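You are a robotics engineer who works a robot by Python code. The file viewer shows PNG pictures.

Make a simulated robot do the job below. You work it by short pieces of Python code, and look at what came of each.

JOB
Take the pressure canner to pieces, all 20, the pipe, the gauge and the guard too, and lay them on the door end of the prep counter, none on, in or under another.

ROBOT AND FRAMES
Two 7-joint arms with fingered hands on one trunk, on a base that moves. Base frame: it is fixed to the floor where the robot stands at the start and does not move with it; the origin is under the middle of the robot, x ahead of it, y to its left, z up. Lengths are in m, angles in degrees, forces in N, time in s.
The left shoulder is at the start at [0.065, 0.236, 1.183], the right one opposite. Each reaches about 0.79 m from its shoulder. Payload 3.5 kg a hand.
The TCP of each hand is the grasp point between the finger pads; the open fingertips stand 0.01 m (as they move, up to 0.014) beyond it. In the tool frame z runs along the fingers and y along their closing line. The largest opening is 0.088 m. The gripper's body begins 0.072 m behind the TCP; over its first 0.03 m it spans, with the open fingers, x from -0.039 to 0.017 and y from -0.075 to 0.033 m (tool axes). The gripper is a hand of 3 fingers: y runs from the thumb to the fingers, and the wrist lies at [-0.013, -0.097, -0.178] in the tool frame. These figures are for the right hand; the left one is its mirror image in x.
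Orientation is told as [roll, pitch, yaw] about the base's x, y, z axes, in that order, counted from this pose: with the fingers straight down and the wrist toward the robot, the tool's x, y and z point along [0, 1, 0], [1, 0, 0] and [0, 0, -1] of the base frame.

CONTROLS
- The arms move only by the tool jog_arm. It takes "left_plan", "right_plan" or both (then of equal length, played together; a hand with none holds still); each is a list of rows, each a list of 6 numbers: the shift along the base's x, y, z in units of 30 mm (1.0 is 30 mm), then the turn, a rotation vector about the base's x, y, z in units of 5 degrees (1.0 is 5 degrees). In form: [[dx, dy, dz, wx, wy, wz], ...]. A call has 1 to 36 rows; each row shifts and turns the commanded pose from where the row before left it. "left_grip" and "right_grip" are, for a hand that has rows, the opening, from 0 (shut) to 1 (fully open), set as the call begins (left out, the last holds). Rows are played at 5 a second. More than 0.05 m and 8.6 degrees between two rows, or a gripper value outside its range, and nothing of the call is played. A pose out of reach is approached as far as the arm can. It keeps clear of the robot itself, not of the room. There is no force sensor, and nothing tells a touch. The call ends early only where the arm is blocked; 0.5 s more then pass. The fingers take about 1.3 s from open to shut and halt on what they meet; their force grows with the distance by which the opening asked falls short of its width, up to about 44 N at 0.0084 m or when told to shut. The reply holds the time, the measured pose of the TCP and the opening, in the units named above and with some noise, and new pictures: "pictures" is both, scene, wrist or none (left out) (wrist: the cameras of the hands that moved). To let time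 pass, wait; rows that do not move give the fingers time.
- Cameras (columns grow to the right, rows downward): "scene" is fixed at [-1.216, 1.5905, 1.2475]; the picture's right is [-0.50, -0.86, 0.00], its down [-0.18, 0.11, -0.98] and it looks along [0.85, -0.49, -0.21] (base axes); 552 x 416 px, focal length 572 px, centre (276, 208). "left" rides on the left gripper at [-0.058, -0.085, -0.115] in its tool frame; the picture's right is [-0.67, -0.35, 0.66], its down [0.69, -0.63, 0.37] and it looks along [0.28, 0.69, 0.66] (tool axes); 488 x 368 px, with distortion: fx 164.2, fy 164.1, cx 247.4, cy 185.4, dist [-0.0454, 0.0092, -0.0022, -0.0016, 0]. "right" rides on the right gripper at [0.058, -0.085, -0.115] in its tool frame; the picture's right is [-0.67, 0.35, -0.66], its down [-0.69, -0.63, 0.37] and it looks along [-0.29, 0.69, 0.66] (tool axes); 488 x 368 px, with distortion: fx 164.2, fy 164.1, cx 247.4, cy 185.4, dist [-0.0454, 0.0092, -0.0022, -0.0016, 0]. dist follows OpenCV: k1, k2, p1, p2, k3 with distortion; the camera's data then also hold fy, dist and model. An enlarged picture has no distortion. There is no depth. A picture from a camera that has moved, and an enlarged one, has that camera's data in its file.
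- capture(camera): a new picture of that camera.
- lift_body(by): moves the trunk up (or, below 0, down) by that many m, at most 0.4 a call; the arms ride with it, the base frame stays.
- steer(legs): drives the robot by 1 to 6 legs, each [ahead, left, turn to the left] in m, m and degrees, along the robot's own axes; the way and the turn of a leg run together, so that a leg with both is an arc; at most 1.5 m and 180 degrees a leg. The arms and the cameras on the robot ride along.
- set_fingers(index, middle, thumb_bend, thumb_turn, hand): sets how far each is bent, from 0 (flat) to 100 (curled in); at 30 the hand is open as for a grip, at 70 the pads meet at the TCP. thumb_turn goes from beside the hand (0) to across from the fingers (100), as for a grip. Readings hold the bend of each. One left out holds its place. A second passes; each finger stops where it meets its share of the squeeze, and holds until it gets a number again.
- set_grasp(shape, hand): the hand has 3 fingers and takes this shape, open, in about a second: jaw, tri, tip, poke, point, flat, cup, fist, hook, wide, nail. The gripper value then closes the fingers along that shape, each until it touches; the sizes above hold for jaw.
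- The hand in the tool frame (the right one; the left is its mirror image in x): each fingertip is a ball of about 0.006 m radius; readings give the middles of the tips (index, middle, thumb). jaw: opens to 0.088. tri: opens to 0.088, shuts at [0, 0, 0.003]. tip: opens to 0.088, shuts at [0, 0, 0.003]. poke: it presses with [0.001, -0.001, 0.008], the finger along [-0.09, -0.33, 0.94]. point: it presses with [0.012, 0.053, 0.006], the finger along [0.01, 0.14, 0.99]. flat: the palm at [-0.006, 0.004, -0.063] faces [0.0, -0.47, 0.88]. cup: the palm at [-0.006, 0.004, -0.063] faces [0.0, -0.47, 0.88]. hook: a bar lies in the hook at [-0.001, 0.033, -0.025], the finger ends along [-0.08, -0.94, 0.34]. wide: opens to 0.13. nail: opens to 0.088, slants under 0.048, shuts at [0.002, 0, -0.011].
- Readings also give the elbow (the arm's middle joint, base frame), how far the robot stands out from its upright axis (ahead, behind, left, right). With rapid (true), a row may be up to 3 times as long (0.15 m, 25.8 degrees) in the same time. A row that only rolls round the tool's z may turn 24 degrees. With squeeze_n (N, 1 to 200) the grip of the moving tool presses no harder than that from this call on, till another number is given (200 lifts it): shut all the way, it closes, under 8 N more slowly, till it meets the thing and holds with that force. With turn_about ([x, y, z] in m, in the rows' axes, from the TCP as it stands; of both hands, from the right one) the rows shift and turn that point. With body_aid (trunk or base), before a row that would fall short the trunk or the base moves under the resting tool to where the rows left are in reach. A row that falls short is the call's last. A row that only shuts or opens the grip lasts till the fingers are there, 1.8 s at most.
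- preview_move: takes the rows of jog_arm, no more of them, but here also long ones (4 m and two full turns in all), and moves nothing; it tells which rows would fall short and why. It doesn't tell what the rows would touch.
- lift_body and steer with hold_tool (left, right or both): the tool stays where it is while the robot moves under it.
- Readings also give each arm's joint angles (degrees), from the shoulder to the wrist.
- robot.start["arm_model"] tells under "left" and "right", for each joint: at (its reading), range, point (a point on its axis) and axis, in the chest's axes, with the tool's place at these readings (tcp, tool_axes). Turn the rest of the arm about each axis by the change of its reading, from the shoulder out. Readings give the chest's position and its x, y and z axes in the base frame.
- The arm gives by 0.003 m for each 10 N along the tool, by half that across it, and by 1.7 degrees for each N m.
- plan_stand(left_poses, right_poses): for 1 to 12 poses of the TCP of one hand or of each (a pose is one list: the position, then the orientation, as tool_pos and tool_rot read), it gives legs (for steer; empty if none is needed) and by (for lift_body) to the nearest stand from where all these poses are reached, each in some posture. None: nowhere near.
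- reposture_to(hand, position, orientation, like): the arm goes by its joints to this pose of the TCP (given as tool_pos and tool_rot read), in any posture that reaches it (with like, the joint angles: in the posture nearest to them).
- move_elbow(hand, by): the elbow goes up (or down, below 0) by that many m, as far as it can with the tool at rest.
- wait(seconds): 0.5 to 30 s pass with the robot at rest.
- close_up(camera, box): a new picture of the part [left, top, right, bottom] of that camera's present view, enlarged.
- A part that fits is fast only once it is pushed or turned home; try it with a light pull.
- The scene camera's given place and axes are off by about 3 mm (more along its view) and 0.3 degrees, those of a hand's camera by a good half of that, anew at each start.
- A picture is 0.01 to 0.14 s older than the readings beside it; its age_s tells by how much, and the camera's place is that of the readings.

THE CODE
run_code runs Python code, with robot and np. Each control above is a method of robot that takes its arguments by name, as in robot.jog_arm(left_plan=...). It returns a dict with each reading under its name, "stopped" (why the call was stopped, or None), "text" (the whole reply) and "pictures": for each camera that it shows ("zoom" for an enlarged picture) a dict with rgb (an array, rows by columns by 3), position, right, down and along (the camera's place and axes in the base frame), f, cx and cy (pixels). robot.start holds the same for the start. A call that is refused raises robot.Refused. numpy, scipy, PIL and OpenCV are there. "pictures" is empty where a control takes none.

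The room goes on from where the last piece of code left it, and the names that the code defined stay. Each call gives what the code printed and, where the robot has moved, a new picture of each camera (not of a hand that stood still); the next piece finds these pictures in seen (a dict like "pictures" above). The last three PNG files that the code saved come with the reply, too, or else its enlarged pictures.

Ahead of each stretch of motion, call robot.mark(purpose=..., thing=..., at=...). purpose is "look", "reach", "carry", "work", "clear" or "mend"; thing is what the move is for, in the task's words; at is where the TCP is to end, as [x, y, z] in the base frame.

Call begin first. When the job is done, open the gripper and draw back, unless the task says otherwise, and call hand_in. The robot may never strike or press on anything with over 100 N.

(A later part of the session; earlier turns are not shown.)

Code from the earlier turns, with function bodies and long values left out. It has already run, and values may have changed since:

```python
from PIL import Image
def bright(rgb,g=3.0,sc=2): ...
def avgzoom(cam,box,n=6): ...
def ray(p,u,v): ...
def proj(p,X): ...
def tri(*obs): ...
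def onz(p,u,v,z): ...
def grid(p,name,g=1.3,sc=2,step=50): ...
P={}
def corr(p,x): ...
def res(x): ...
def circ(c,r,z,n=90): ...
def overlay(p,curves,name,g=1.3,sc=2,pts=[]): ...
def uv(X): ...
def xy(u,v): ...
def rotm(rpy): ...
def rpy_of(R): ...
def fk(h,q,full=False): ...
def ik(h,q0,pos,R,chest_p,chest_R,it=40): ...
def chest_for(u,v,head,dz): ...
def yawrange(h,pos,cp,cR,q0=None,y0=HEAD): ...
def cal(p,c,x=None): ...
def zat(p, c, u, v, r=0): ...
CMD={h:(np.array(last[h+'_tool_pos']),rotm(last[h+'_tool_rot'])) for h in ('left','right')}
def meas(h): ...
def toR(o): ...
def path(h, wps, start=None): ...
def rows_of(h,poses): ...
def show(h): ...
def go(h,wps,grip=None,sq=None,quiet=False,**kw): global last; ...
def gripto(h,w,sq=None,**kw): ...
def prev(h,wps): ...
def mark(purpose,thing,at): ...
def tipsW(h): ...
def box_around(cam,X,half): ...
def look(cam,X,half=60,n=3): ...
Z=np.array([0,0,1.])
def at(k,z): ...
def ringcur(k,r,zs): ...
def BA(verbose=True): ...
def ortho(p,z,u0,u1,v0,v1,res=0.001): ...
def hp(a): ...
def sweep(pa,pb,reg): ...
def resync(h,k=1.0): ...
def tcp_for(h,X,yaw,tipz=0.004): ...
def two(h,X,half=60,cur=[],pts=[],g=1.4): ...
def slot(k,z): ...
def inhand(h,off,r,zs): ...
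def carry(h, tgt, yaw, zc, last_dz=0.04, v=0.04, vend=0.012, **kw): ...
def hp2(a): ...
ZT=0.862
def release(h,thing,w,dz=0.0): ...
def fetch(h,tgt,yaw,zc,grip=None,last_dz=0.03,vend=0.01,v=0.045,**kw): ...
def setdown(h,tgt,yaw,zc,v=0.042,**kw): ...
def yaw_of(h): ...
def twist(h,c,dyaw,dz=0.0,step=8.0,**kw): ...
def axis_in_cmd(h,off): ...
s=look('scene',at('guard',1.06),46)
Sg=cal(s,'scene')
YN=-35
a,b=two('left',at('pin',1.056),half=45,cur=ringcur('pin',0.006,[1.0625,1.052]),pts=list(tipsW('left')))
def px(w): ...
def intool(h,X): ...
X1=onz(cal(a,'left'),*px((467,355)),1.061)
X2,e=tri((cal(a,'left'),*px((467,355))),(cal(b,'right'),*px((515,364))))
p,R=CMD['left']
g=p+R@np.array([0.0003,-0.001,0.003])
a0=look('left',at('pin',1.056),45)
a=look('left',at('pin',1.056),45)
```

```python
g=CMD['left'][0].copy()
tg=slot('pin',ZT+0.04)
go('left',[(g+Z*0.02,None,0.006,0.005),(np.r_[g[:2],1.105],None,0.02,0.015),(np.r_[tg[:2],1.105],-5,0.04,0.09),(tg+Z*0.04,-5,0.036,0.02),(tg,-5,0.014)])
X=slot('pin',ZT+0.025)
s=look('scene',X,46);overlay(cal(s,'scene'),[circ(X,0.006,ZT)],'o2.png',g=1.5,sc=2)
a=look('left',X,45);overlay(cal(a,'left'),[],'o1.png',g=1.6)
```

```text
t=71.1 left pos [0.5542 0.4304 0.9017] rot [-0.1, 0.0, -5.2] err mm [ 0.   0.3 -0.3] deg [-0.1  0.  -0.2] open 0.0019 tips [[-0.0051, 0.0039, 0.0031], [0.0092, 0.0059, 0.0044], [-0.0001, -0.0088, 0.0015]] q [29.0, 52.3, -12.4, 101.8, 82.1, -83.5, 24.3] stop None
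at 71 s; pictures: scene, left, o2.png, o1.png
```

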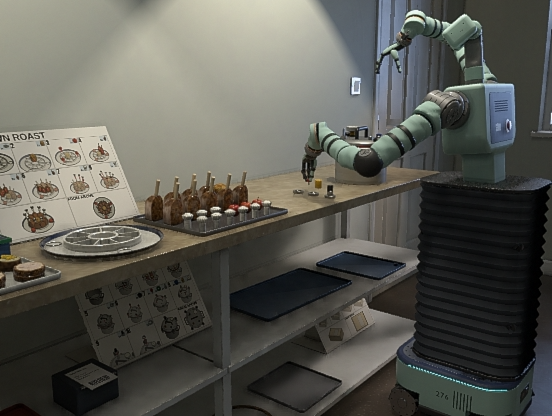

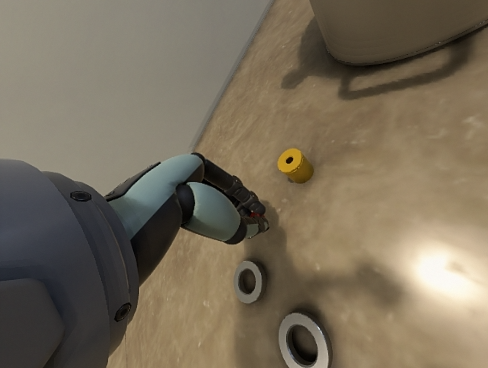

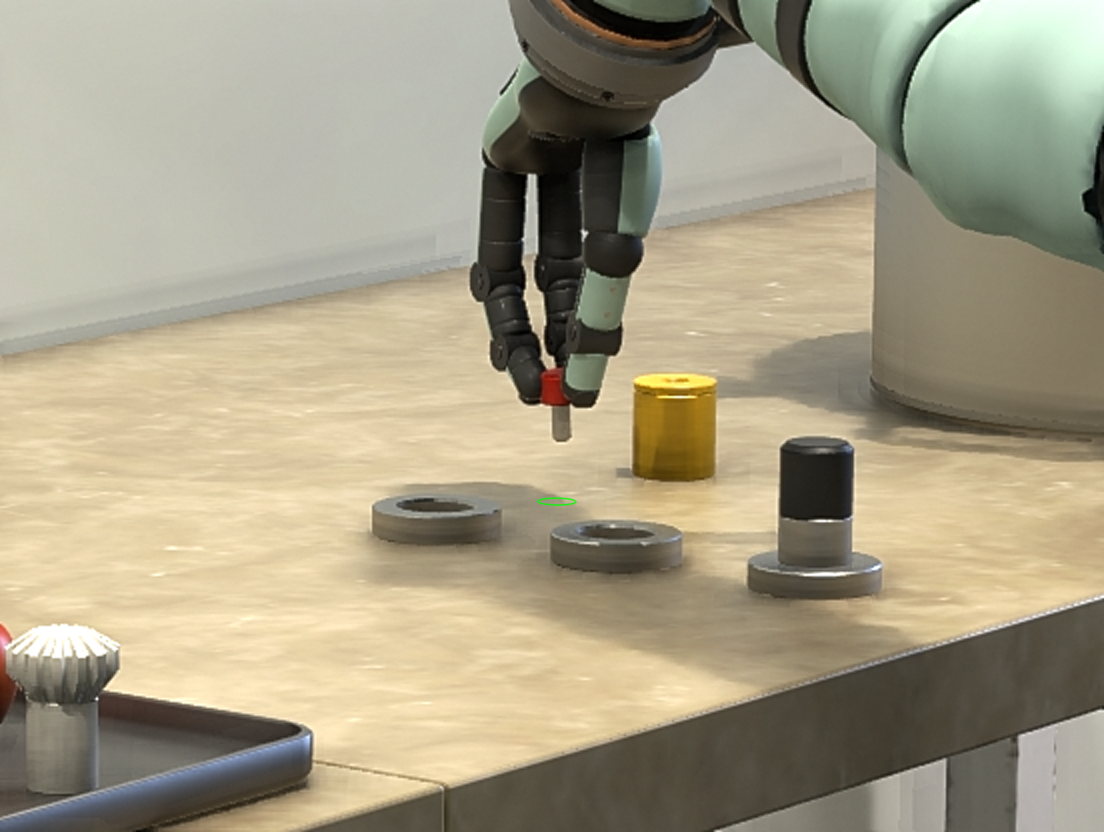

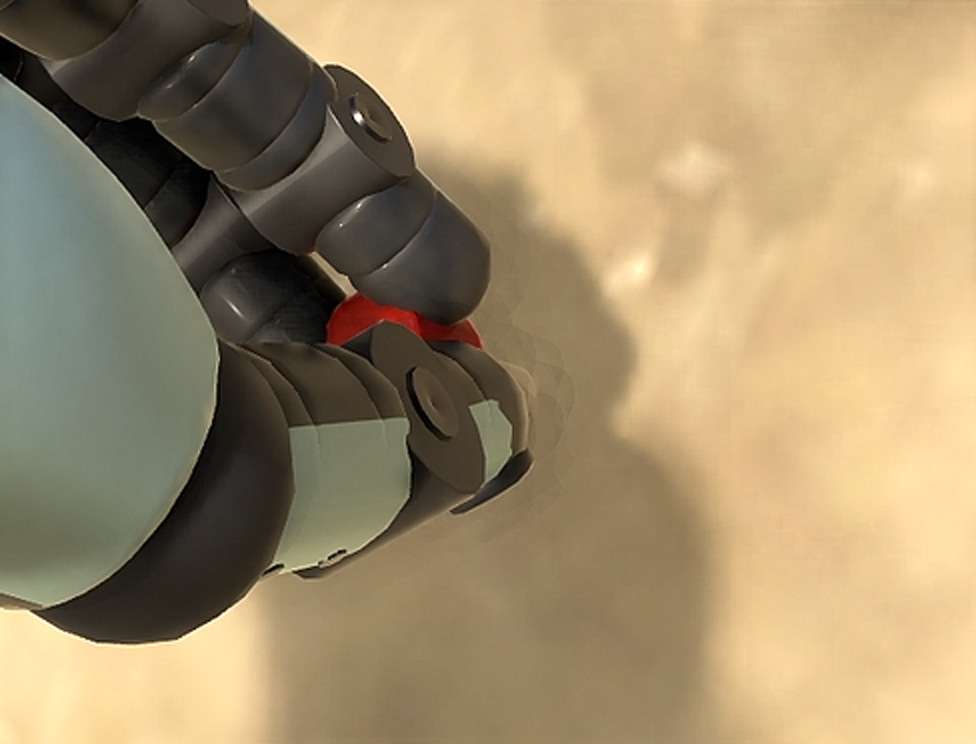

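```python
dz=zat(cal(s,'scene'),X,561,440)-ZT;print(dz)
g=CMD['left'][0]-Z*(dz+0.0002)
go('left',[(g+Z*0.004,None,0.008),(g,None,0.002)])
s=look('scene',X,46);overlay(cal(s,'scene'),[],'o1.png',g=1.5,sc=2)
release('left','pin',0.034)
s=look('scene',X,46);overlay(cal(s,'scene'),[],'o2.png',g=1.5,sc=2)
```

```text
0.019600000000000062
t=72.3 left pos [0.5543 0.4285 0.8824] rot [-0.1, 0.0, -5.1] err mm [ 0.1 -1.6  0.2] deg [-0.1  0.  -0.1] open 0.0019 tips [[-0.0051, 0.0039, 0.0031], [0.0092, 0.0059, 0.0044], [-0.0004, -0.0089, 0.0024]] q [27.7, 50.7, -13.1, 100.4, 79.6, -81.0, 22.0] stop None
t=73.8 left pos [0.5545 0.4288 0.8826] rot [-0.1, 0.0, -5.1] err mm [ 0.3 -1.3  0.4] deg [-0.1  0.  -0.1] open 0.0338 tips [[-0.0048, 0.0227, 0.0036], [0.0089, 0.0234, 0.0028], [-0.0004, -0.0228, 0.0034]] q [27.7, 50.7, -13.1, 100.3, 79.6, -81.0, 22.0] stop None
at 74 s; pictures: scene, left, o1.png, o2.png
```

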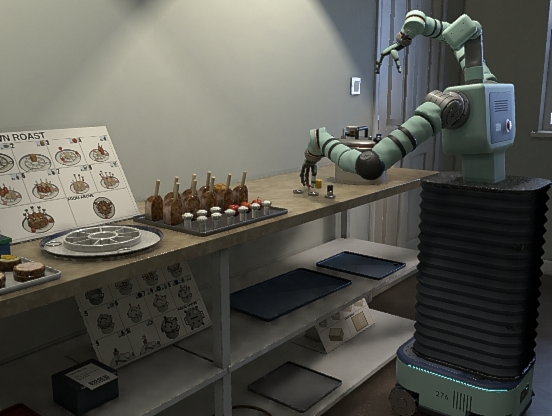

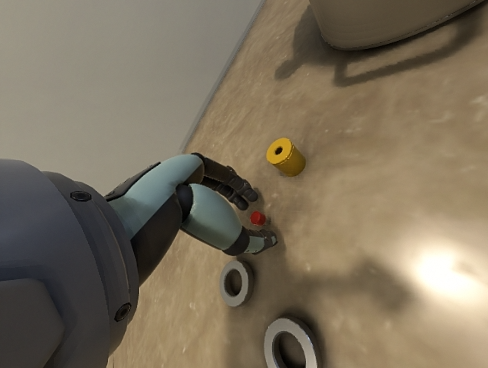

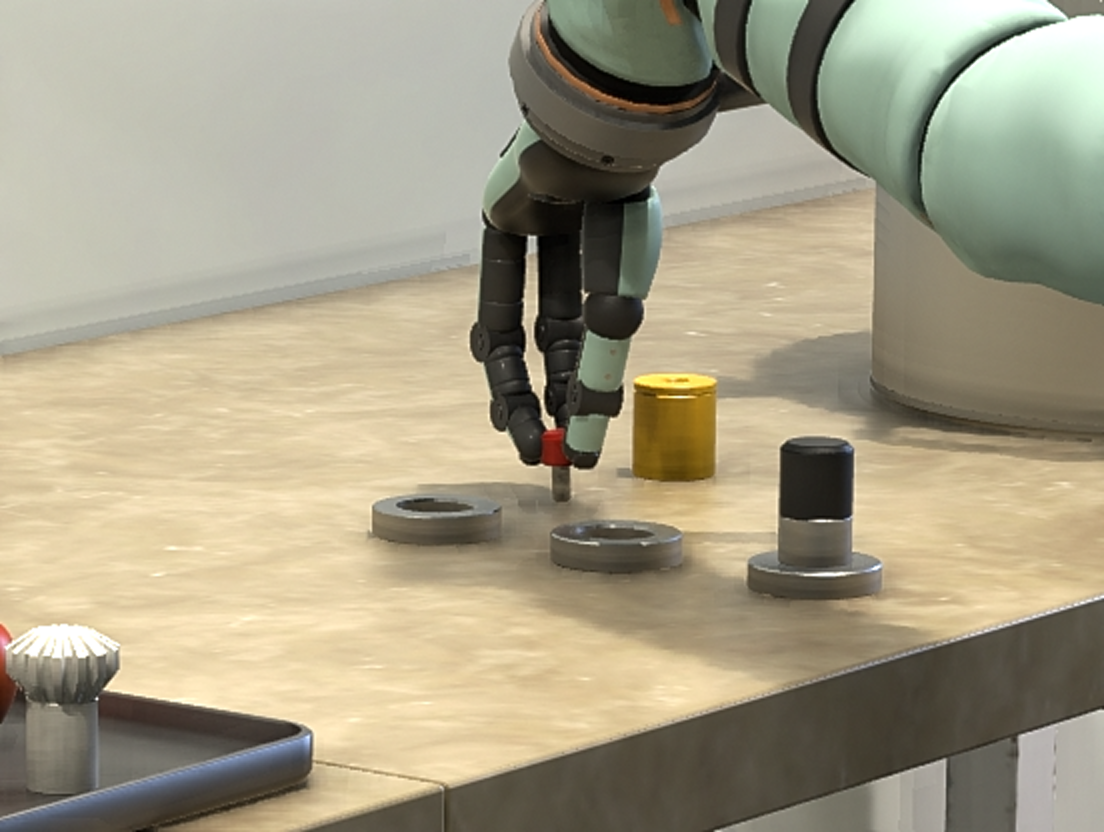

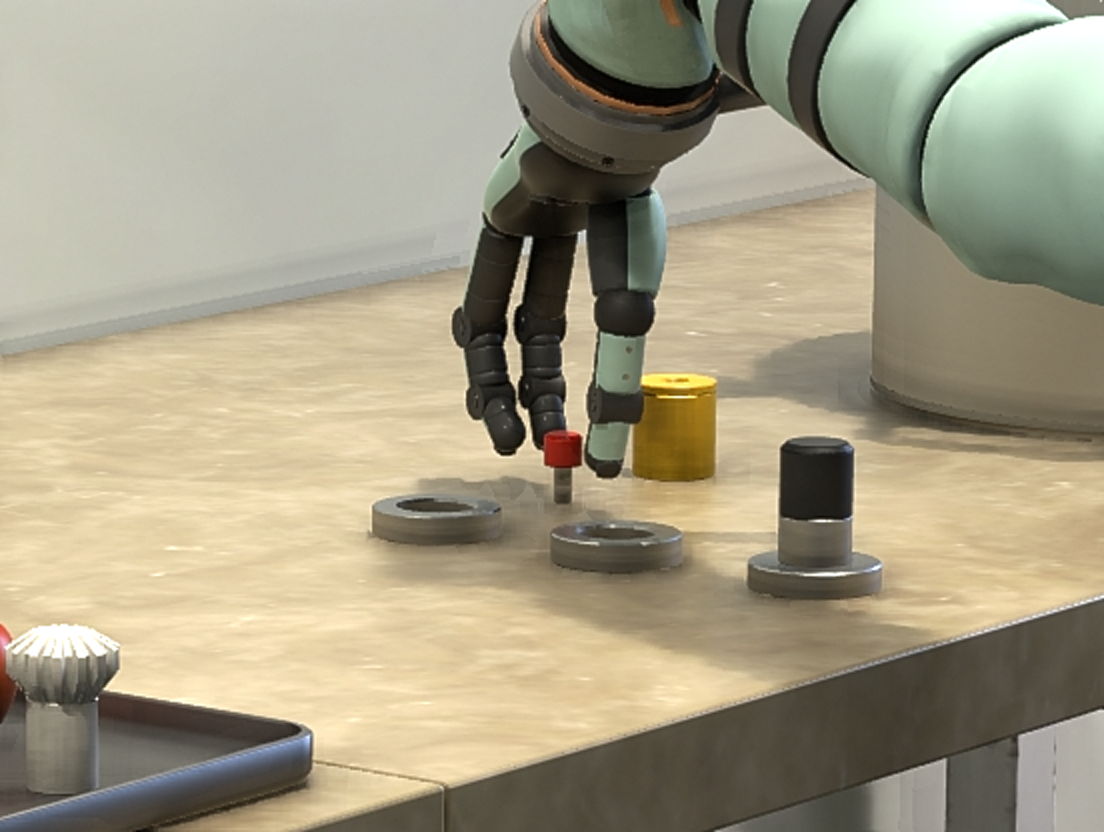

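```python
YPI=-55
g=tcp_for('left',at('reg',1.047),YPI,0.003)
mark('reach','pipe',g)
fetch('left',g,YPI,1.118,grip=0.036,last_dz=0.04)
a,b=two('left',at('reg',1.055),half=50,cur=ringcur('reg',0.012,[1.0495,1.0397])+ringcur('reg',0.0047,[1.079]),pts=list(tipsW('left')))
```

```text
t=77.8 left pos [0.6502 0.2008 1.0482] rot [-0.2, -0.1, -55.1] err mm [ 1.9 -0.4 -1.8] deg [-0.2  0.1 -0.1] open 0.035 tips [[-0.0052, 0.0237, 0.0026], [0.0094, 0.0237, 0.0034], [-0.0004, -0.0228, 0.0034]] q [68.0, 32.2, -27.4, 87.1, 112.4, -107.8, 11.9] stop None
at 78 s; pictures: scene, left, o1.png, o2.png
```

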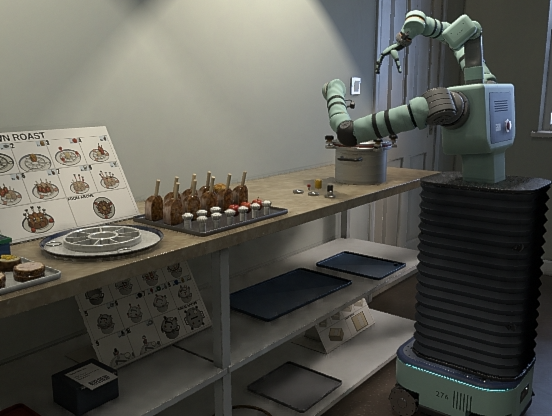

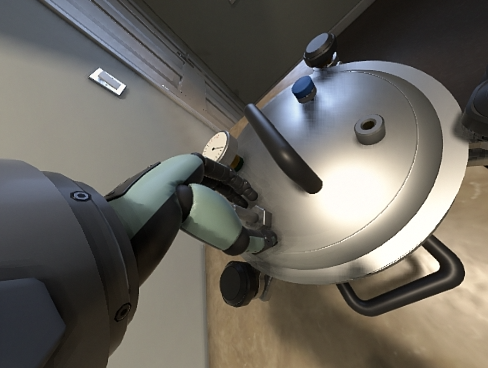

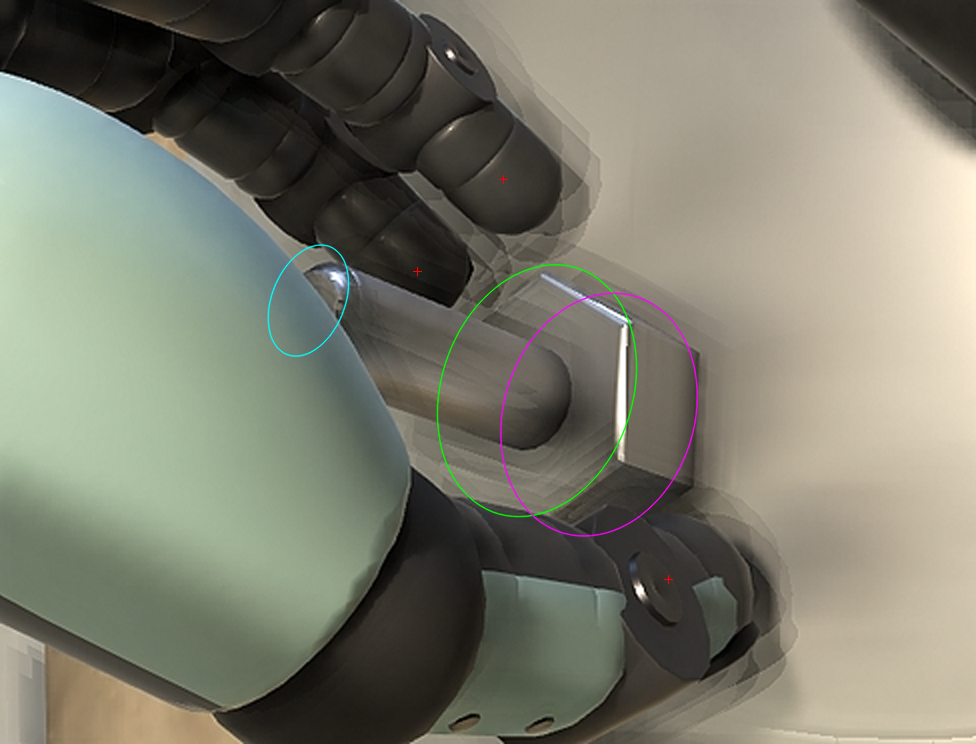

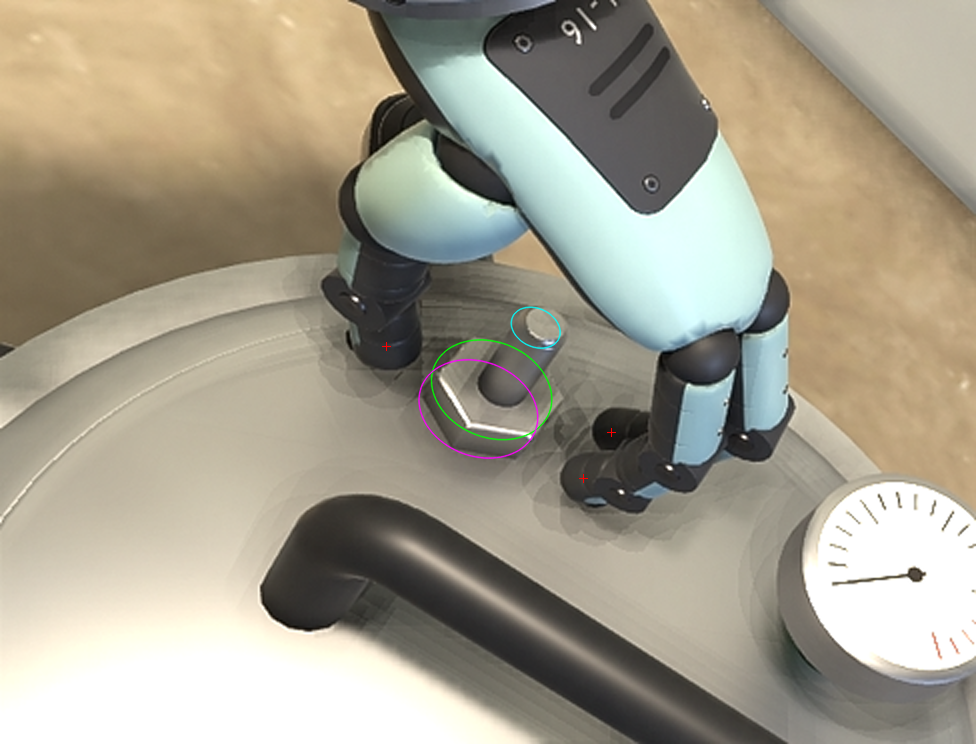

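```python
gripto('left',0.0,sq=12)
gz=meas('left')[0][2]
mark('work','pipe',CMD['left'][0]+Z*0.006)
cg=axis_in_cmd('left',(0.002,0.0))
a0=look('left',at('reg',1.055),50);overlay(cal(a0,'left'),ringcur('reg',0.012,[1.0495,1.0397]),'o3.png',g=1.5)
twist('left',cg,64,0.005)
a,b=two('left',at('reg',1.055),half=50,cur=ringcur('reg',0.012,[1.0495,1.0397])+ringcur('reg',0.0047,[1.079]))
```

```text
t=79.1 left pos [0.6498 0.2007 1.0482] rot [-0.1, -0.1, -55.1] err mm [ 1.5 -0.5 -1.8] deg [-0.1  0.  -0.1] open 0.018 tips [[-0.0062, 0.0131, 0.0029], [0.009, 0.014, 0.0028], [0.0006, -0.0172, 0.0019]] q [68.0, 32.2, -27.4, 87.3, 112.4, -107.7, 11.9] stop None
t=81.3 left pos [0.6517 0.1995 1.0557] rot [-0.1, -0.2, 9.2] err mm [ 1.4 -0.9  0.7] deg [-0.1 -0.2  0.2] open 0.0128 tips [[-0.0063, 0.0084, 0.0021], [0.0092, 0.0121, 0.0027], [-0.0033, -0.0102, 0.0014]] q [74.1, 36.5, -42.7, 104.4, 87.0, -117.4, 93.7] stop None
at 81 s; pictures: scene, left, o3.png, o1.png, o2.png
```

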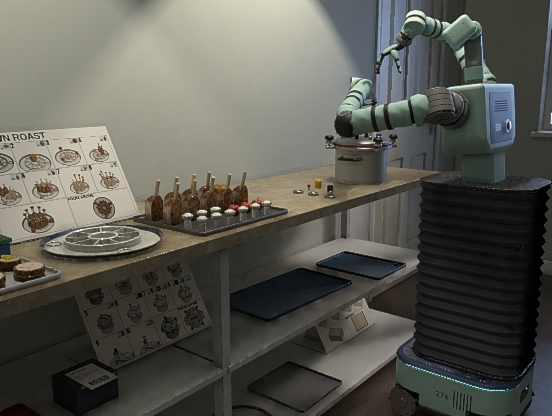

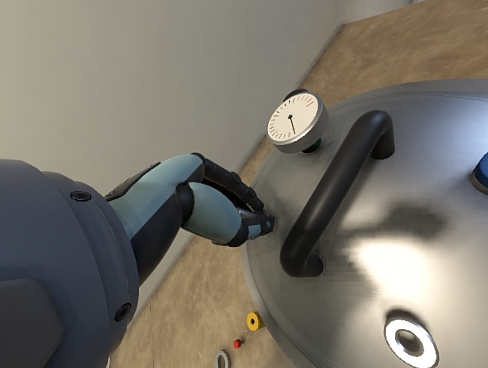

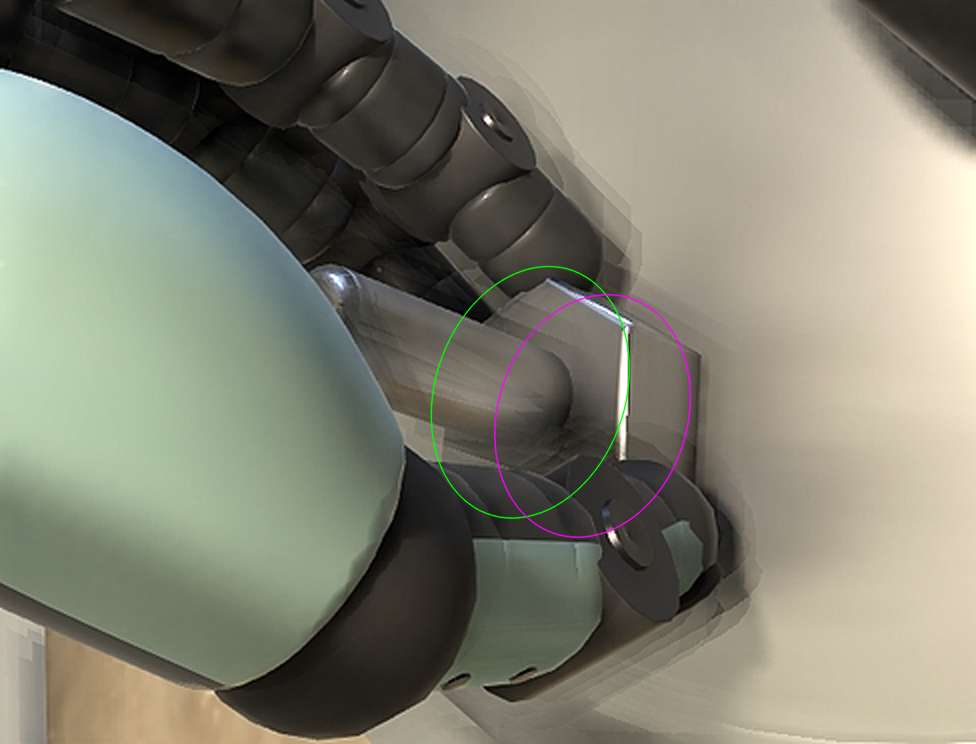

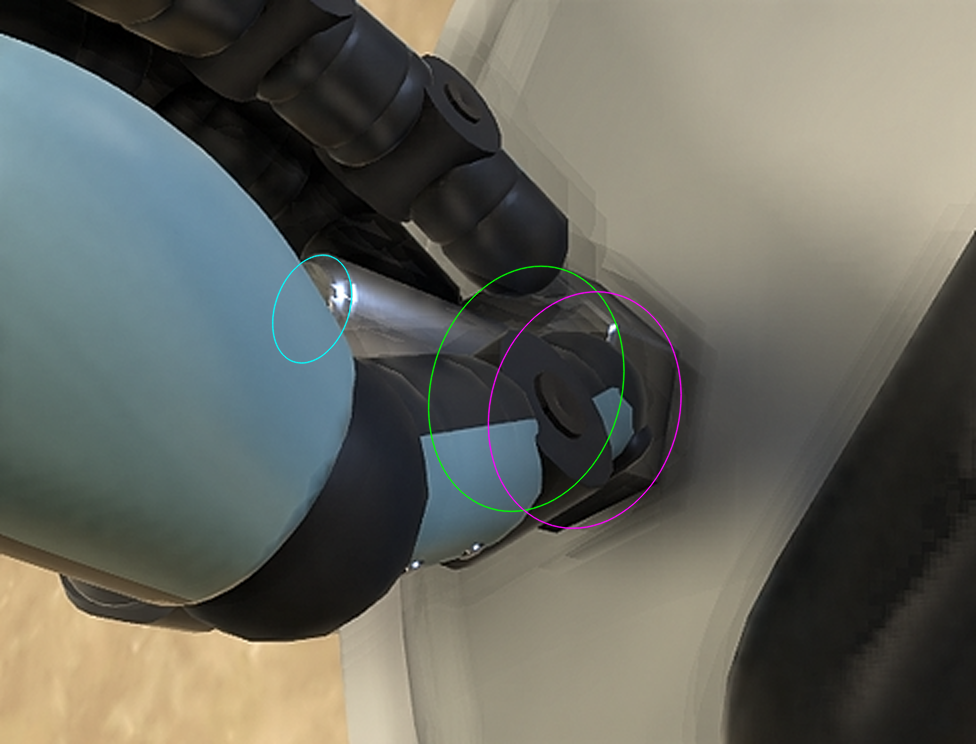

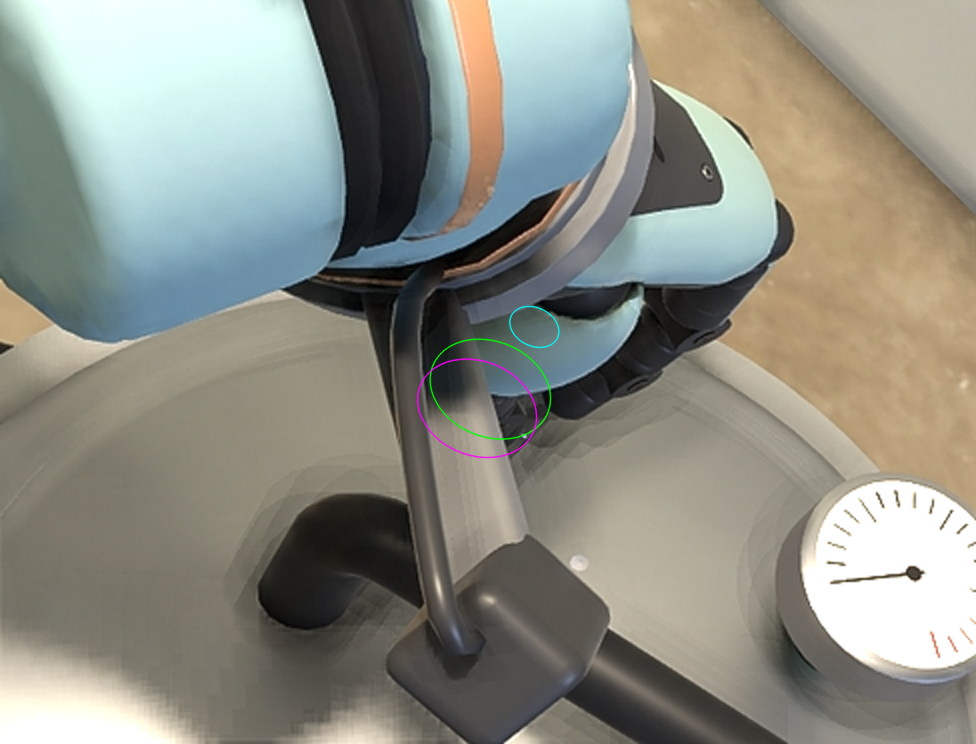

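```python
s=look('scene',at('guard',1.06),46,n=6);overlay(cal(s,'scene'),[],'o2.png',g=1.8)
a1=look('left',at('reg',1.045),40,n=6);overlay(cal(a1,'left'),[],'o1.png',g=3.0)
def az(p,w,z): X=onz(p,*px(w),z);return X,np.degrees(np.arctan2(*(X[:2]-P['reg'][:2])[::-1])),np.linalg.norm(X[:2]-P['reg'][:2])
for w_,z in (((548,279),1.0495),((632,323),1.0495),((700,352),1.0397)): print(az(cal(a0,'left'),w_,z))
for w_,z in (((680,352),1.0397),((555,530),1.0397)): print(az(cal(a,'left'),w_,z))
```

```text
(array([0.6482, 0.1918, 1.0495]), np.float64(-99.34944459903323), np.float64(0.010702745640984434))
(array([0.6379, 0.1973, 1.0495]), np.float64(-157.26935046728707), np.float64(0.013063819026276546))
(array([0.637 , 0.1976, 1.0397]), np.float64(-159.5750213408485), np.float64(0.0138179916903856))
(array([0.6491, 0.1898, 1.0397]), np.float64(-94.07254055611956), np.float64(0.012666391381255115))
(array([0.64  , 0.2097, 1.0397]), np.float64(143.93720971685437), np.float64(0.012405761109041156))
at 81 s; pictures: o2.png, o1.png
```

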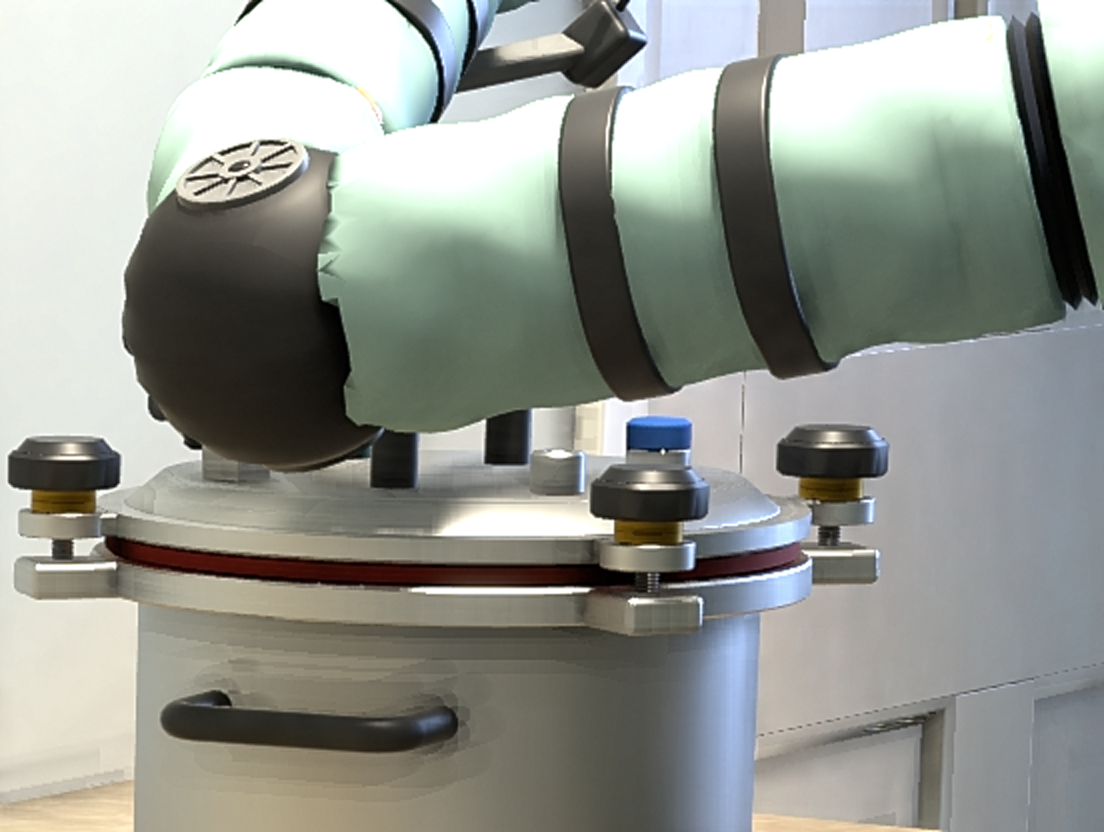

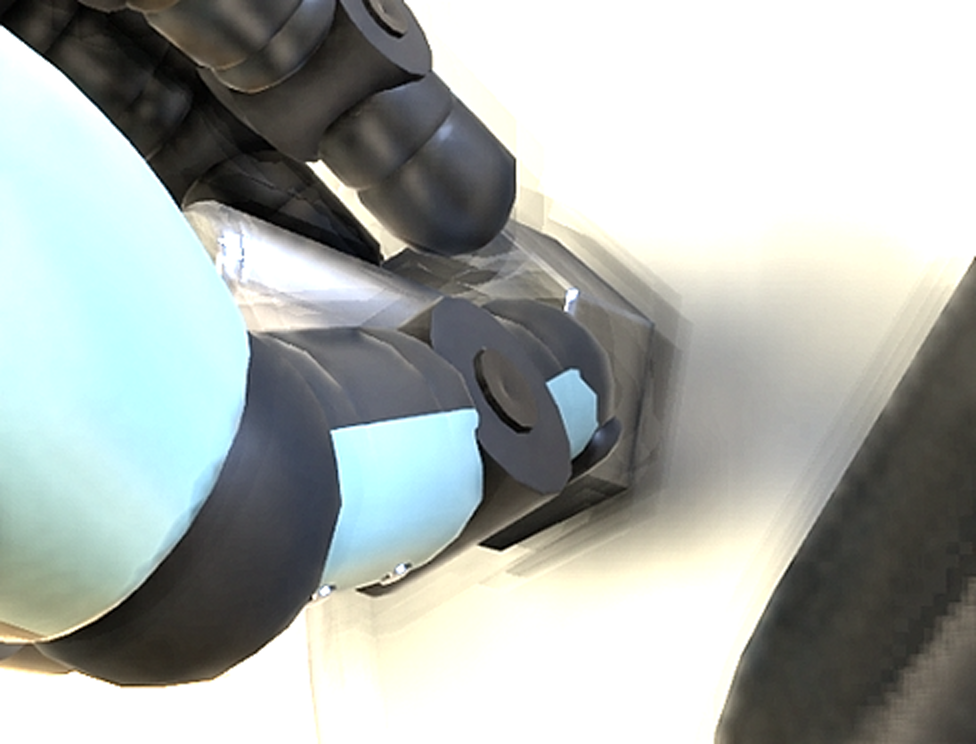

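```python
print(Sg['cx'],Sg['cy'],s['cx'],s['cy'])
A=Sg['rgb'][212:248,92:146];B=s['rgb'][212:248,92:146]
Image.fromarray(np.vstack([bright(A,2.2,14),bright(B,2.2,14)])).save('o1.png')
print(np.round(Sg['rgb'][235:239,98:140].mean((0,2))));print(np.round(s['rgb'][235:239,98:140].mean((0,2))))
```

```text
-288.0 655.0 -288.0 655.0
[108. 107.  90.  83.  64.  59.  61.  61.  61.  62.  63.  63.  63.  62.  63.  63.  63.  63.  63.  64.  64.  71.  64.  60.  62.  62.  63.  63.  64.  63.  64.
  61.  61.  61.  64.  62.  65. 116.  99.  97.  96.  96.]
[84. 85. 85. 67. 54. 55. 56. 56. 56. 56. 56. 56. 54. 52. 52. 52. 53. 54. 55. 56. 55. 48. 46. 47. 47. 47. 47. 47. 49. 49. 47. 47. 47. 48. 47. 47. 52. 78. 77.
 76. 75. 73.]
at 81 s; pictures: o1.png
```

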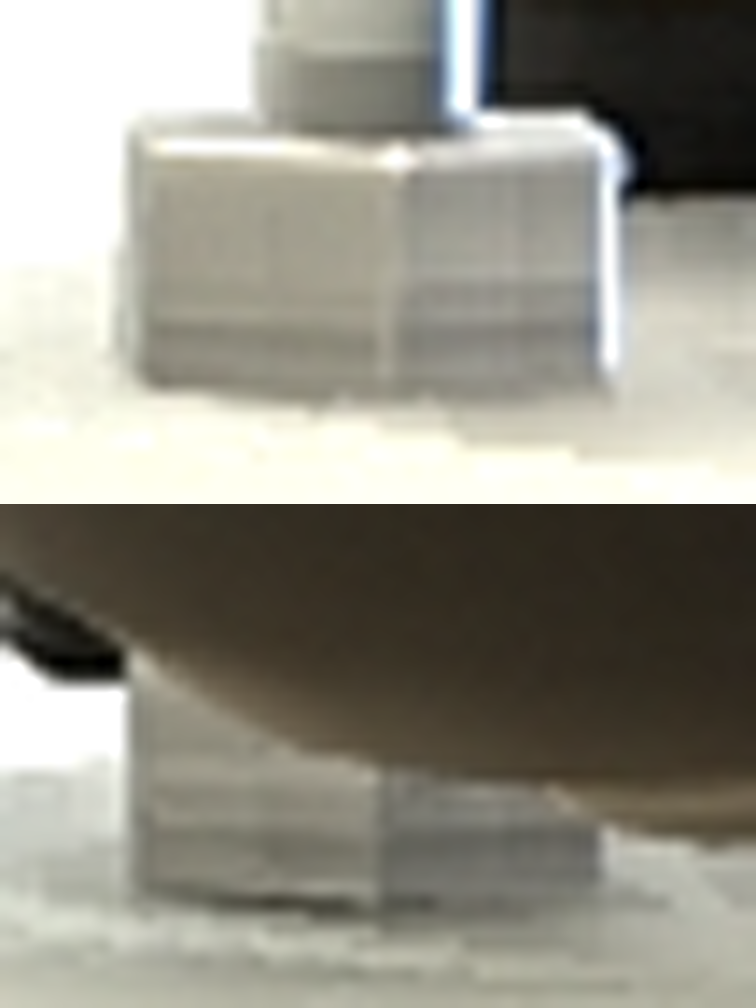

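```python
mark('mend','pipe',at('reg',1.0485))
gripto('left',0.033)
YPI=-55
P['reg'][:2]=[0.6497,0.2022]
twist('left',cg,YPI-yaw_of('left'),-0.0062)
gripto('left',0.0,sq=16)
gz=meas('left')[0][2]
a0=look('left',at('reg',1.05),45);overlay(cal(a0,'left'),ringcur('reg',0.012,[1.0495,1.0397]),'o3.png',g=1.5)
mark('work','pipe',CMD['left'][0])
twist('left',cg,30,0.0,step=7.5)
a,b=two('left',at('reg',1.05),half=45,cur=ringcur('reg',0.012,[1.0495,1.0397])+ringcur('reg',0.0047,[1.079]))
```

```text
t=82.9 left pos [0.6512 0.1996 1.0547] rot [0.0, -0.1, 9.0] err mm [ 0.9 -0.8 -0.3] deg [ 0.  -0.1  0. ] open 0.033 tips [[-0.0051, 0.022, 0.0024], [0.0089, 0.022, 0.0027], [-0.0005, -0.0243, 0.0014]] q [73.8, 36.7, -42.7, 104.7, 87.1, -117.3, 93.6] stop None
t=84.9 left pos [0.6496 0.1999 1.0479] rot [-0.3, -0.1, -55.0] err mm [ 1.3 -1.3 -0.9] deg [-0.3  0.2 -0. ] open 0.033 tips [[-0.0055, 0.023, 0.0032], [0.0088, 0.0233, 0.0031], [-0.0005, -0.0243, 0.0014]] q [68.2, 33.3, -28.6, 87.8, 112.8, -106.2, 11.7] stop None
t=86.2 left pos [0.6473 0.2004 1.0488] rot [-0.2, -0.1, -54.9] err mm [-1.  -0.8  0. ] deg [-0.2  0.1  0.1] open 0.0163 tips [[-0.0053, 0.0122, 0.0032], [0.01, 0.0144, 0.003], [-0.0015, -0.0145, 0.0023]] q [68.2, 33.3, -28.6, 87.9, 112.6, -106.2, 12.0] stop None
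t=87.6 left pos [0.6496 0.2    1.048 ] rot [-0.1, 0.0, -24.9] err mm [ 0.5 -0.6 -0.8] deg [-0.1  0.   0.1] open 0.016 tips [[-0.0059, 0.0109, 0.0032], [0.0085, 0.0137, 0.0029], [0.0, -0.0139, 0.0026]] q [67.7, 36.9, -33.6, 99.9, 94.4, -102.2, 46.4] stop None
at 88 s; pictures: scene, left, o3.png, o1.png, o2.png
```

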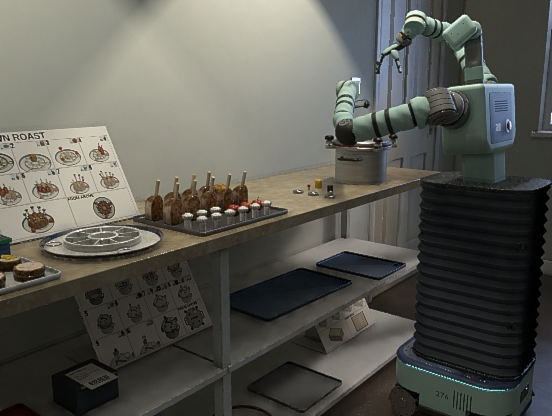

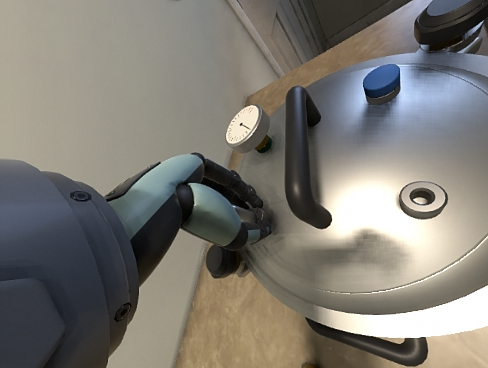

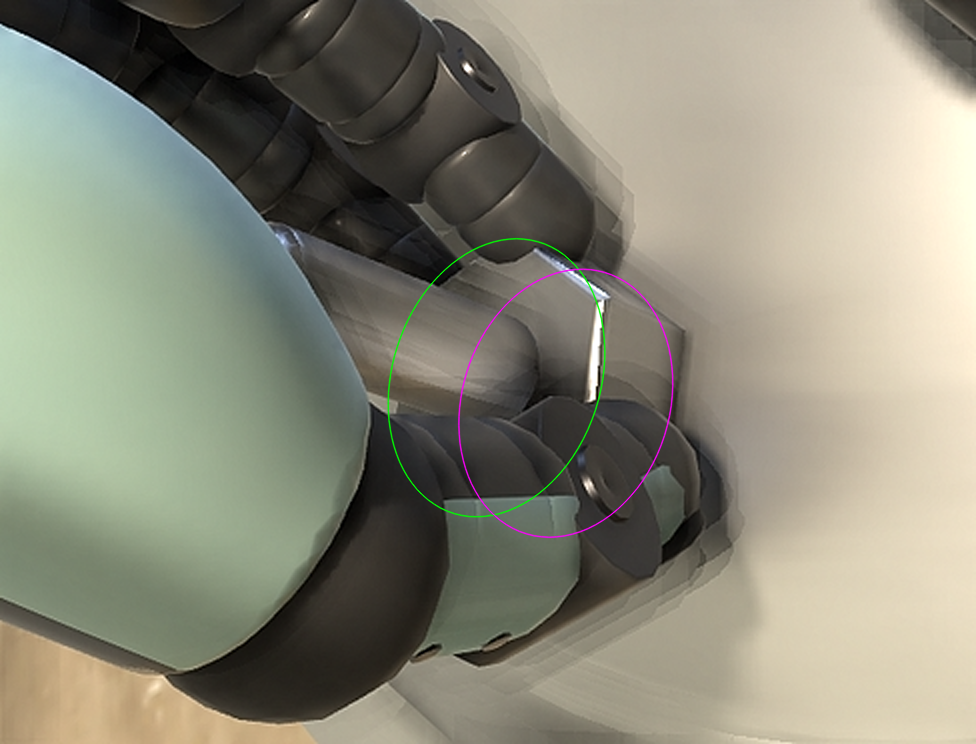

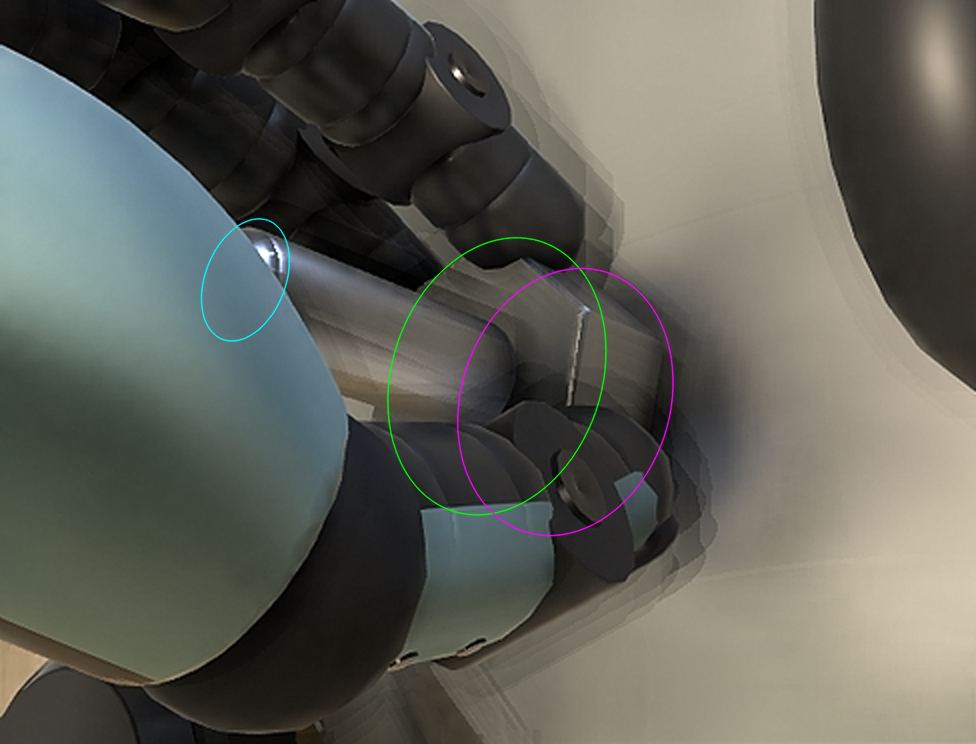

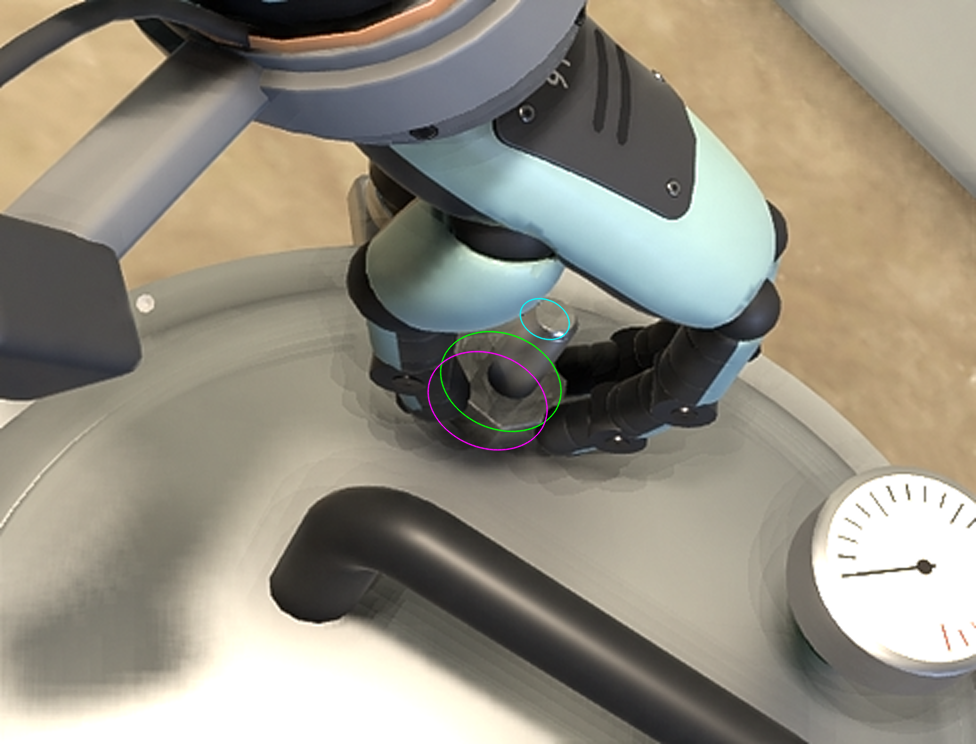

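```python
g=CMD['left'][0].copy()
go('left',[(g+Z*0.004,None,0.002)])
a,b=two('left',at('reg',1.05),half=45,cur=ringcur('reg',0.012,[1.0495,1.0397])+ringcur('reg',0.0047,[1.079]))
```

```text
t=88.2 left pos [0.6494 0.1996 1.0495] rot [-0.2, 0.2, -24.9] err mm [ 0.3 -1.  -3.3] deg [-0.1  0.3  0.1] open 0.0152 tips [[-0.0054, 0.011, 0.0035], [0.0102, 0.0139, 0.003], [-0.0003, -0.0144, 0.0026]] q [68.0, 36.9, -33.7, 99.9, 94.7, -102.4, 46.7] stop None
at 88 s; pictures: scene, o1.png, o2.png
```

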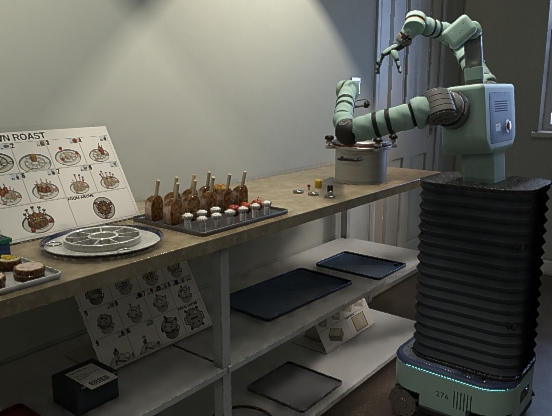

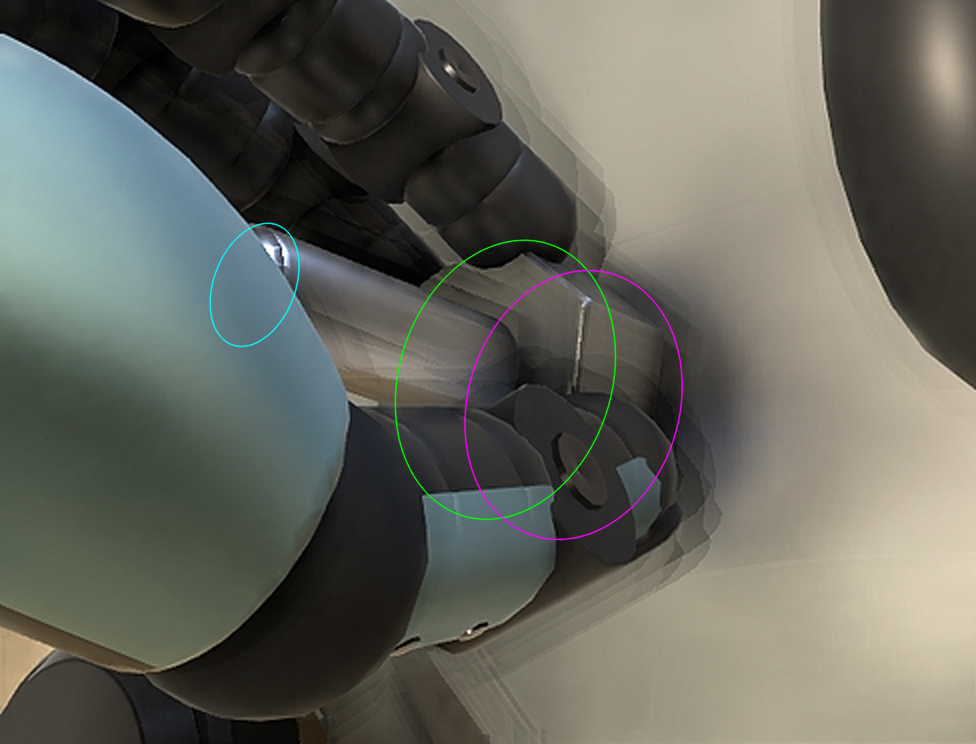

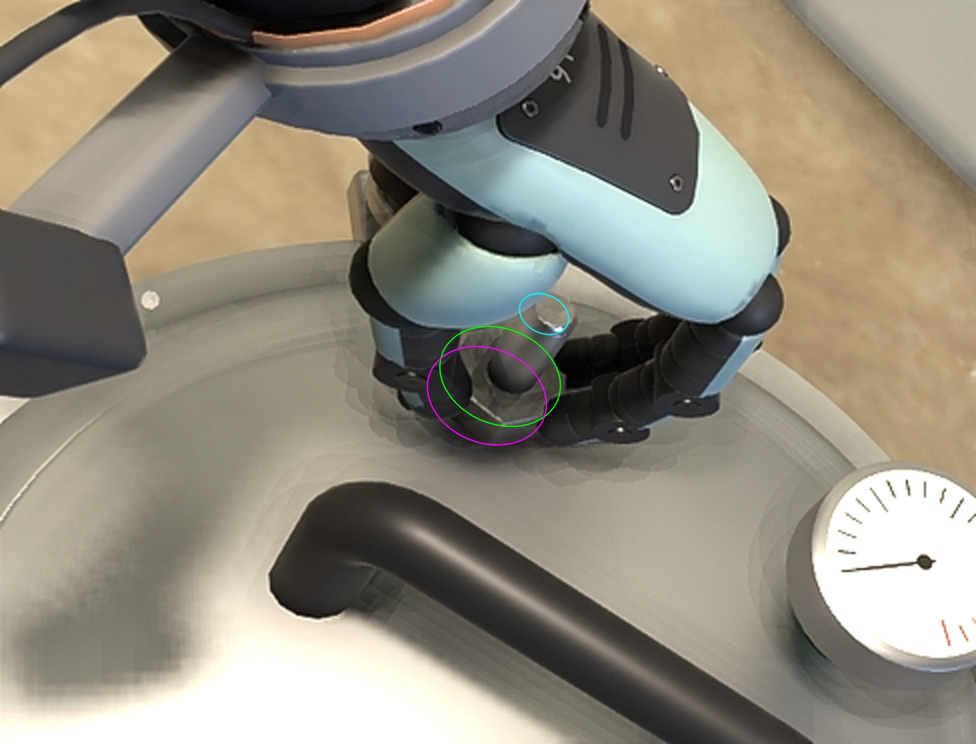

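```python
twist('left',cg,56,0.0,step=8)
a,b=two('left',at('reg',1.05),half=45,cur=ringcur('reg',0.012,[1.0495,1.0397])+ringcur('reg',0.0047,[1.079]))
s=look('scene',at('guard',1.06),46,n=4);overlay(cal(s,'scene'),[],'o2.png',g=1.8)
```

```text
t=90.0 left pos [0.6534 0.1995 1.0502] rot [0.0, -0.3, 31.2] err mm [ 2.4 -1.2 -2.6] deg [ 0.2 -0.3  0.2] open 0.0158 tips [[-0.0054, 0.011, 0.0035], [0.0094, 0.0142, 0.0032], [0.0001, -0.0139, 0.002]] q [81.6, 36.2, -53.1, 102.6, 93.4, -129.8, 126.6] stop None
at 90 s; pictures: scene, left, o1.png, o2.png
```

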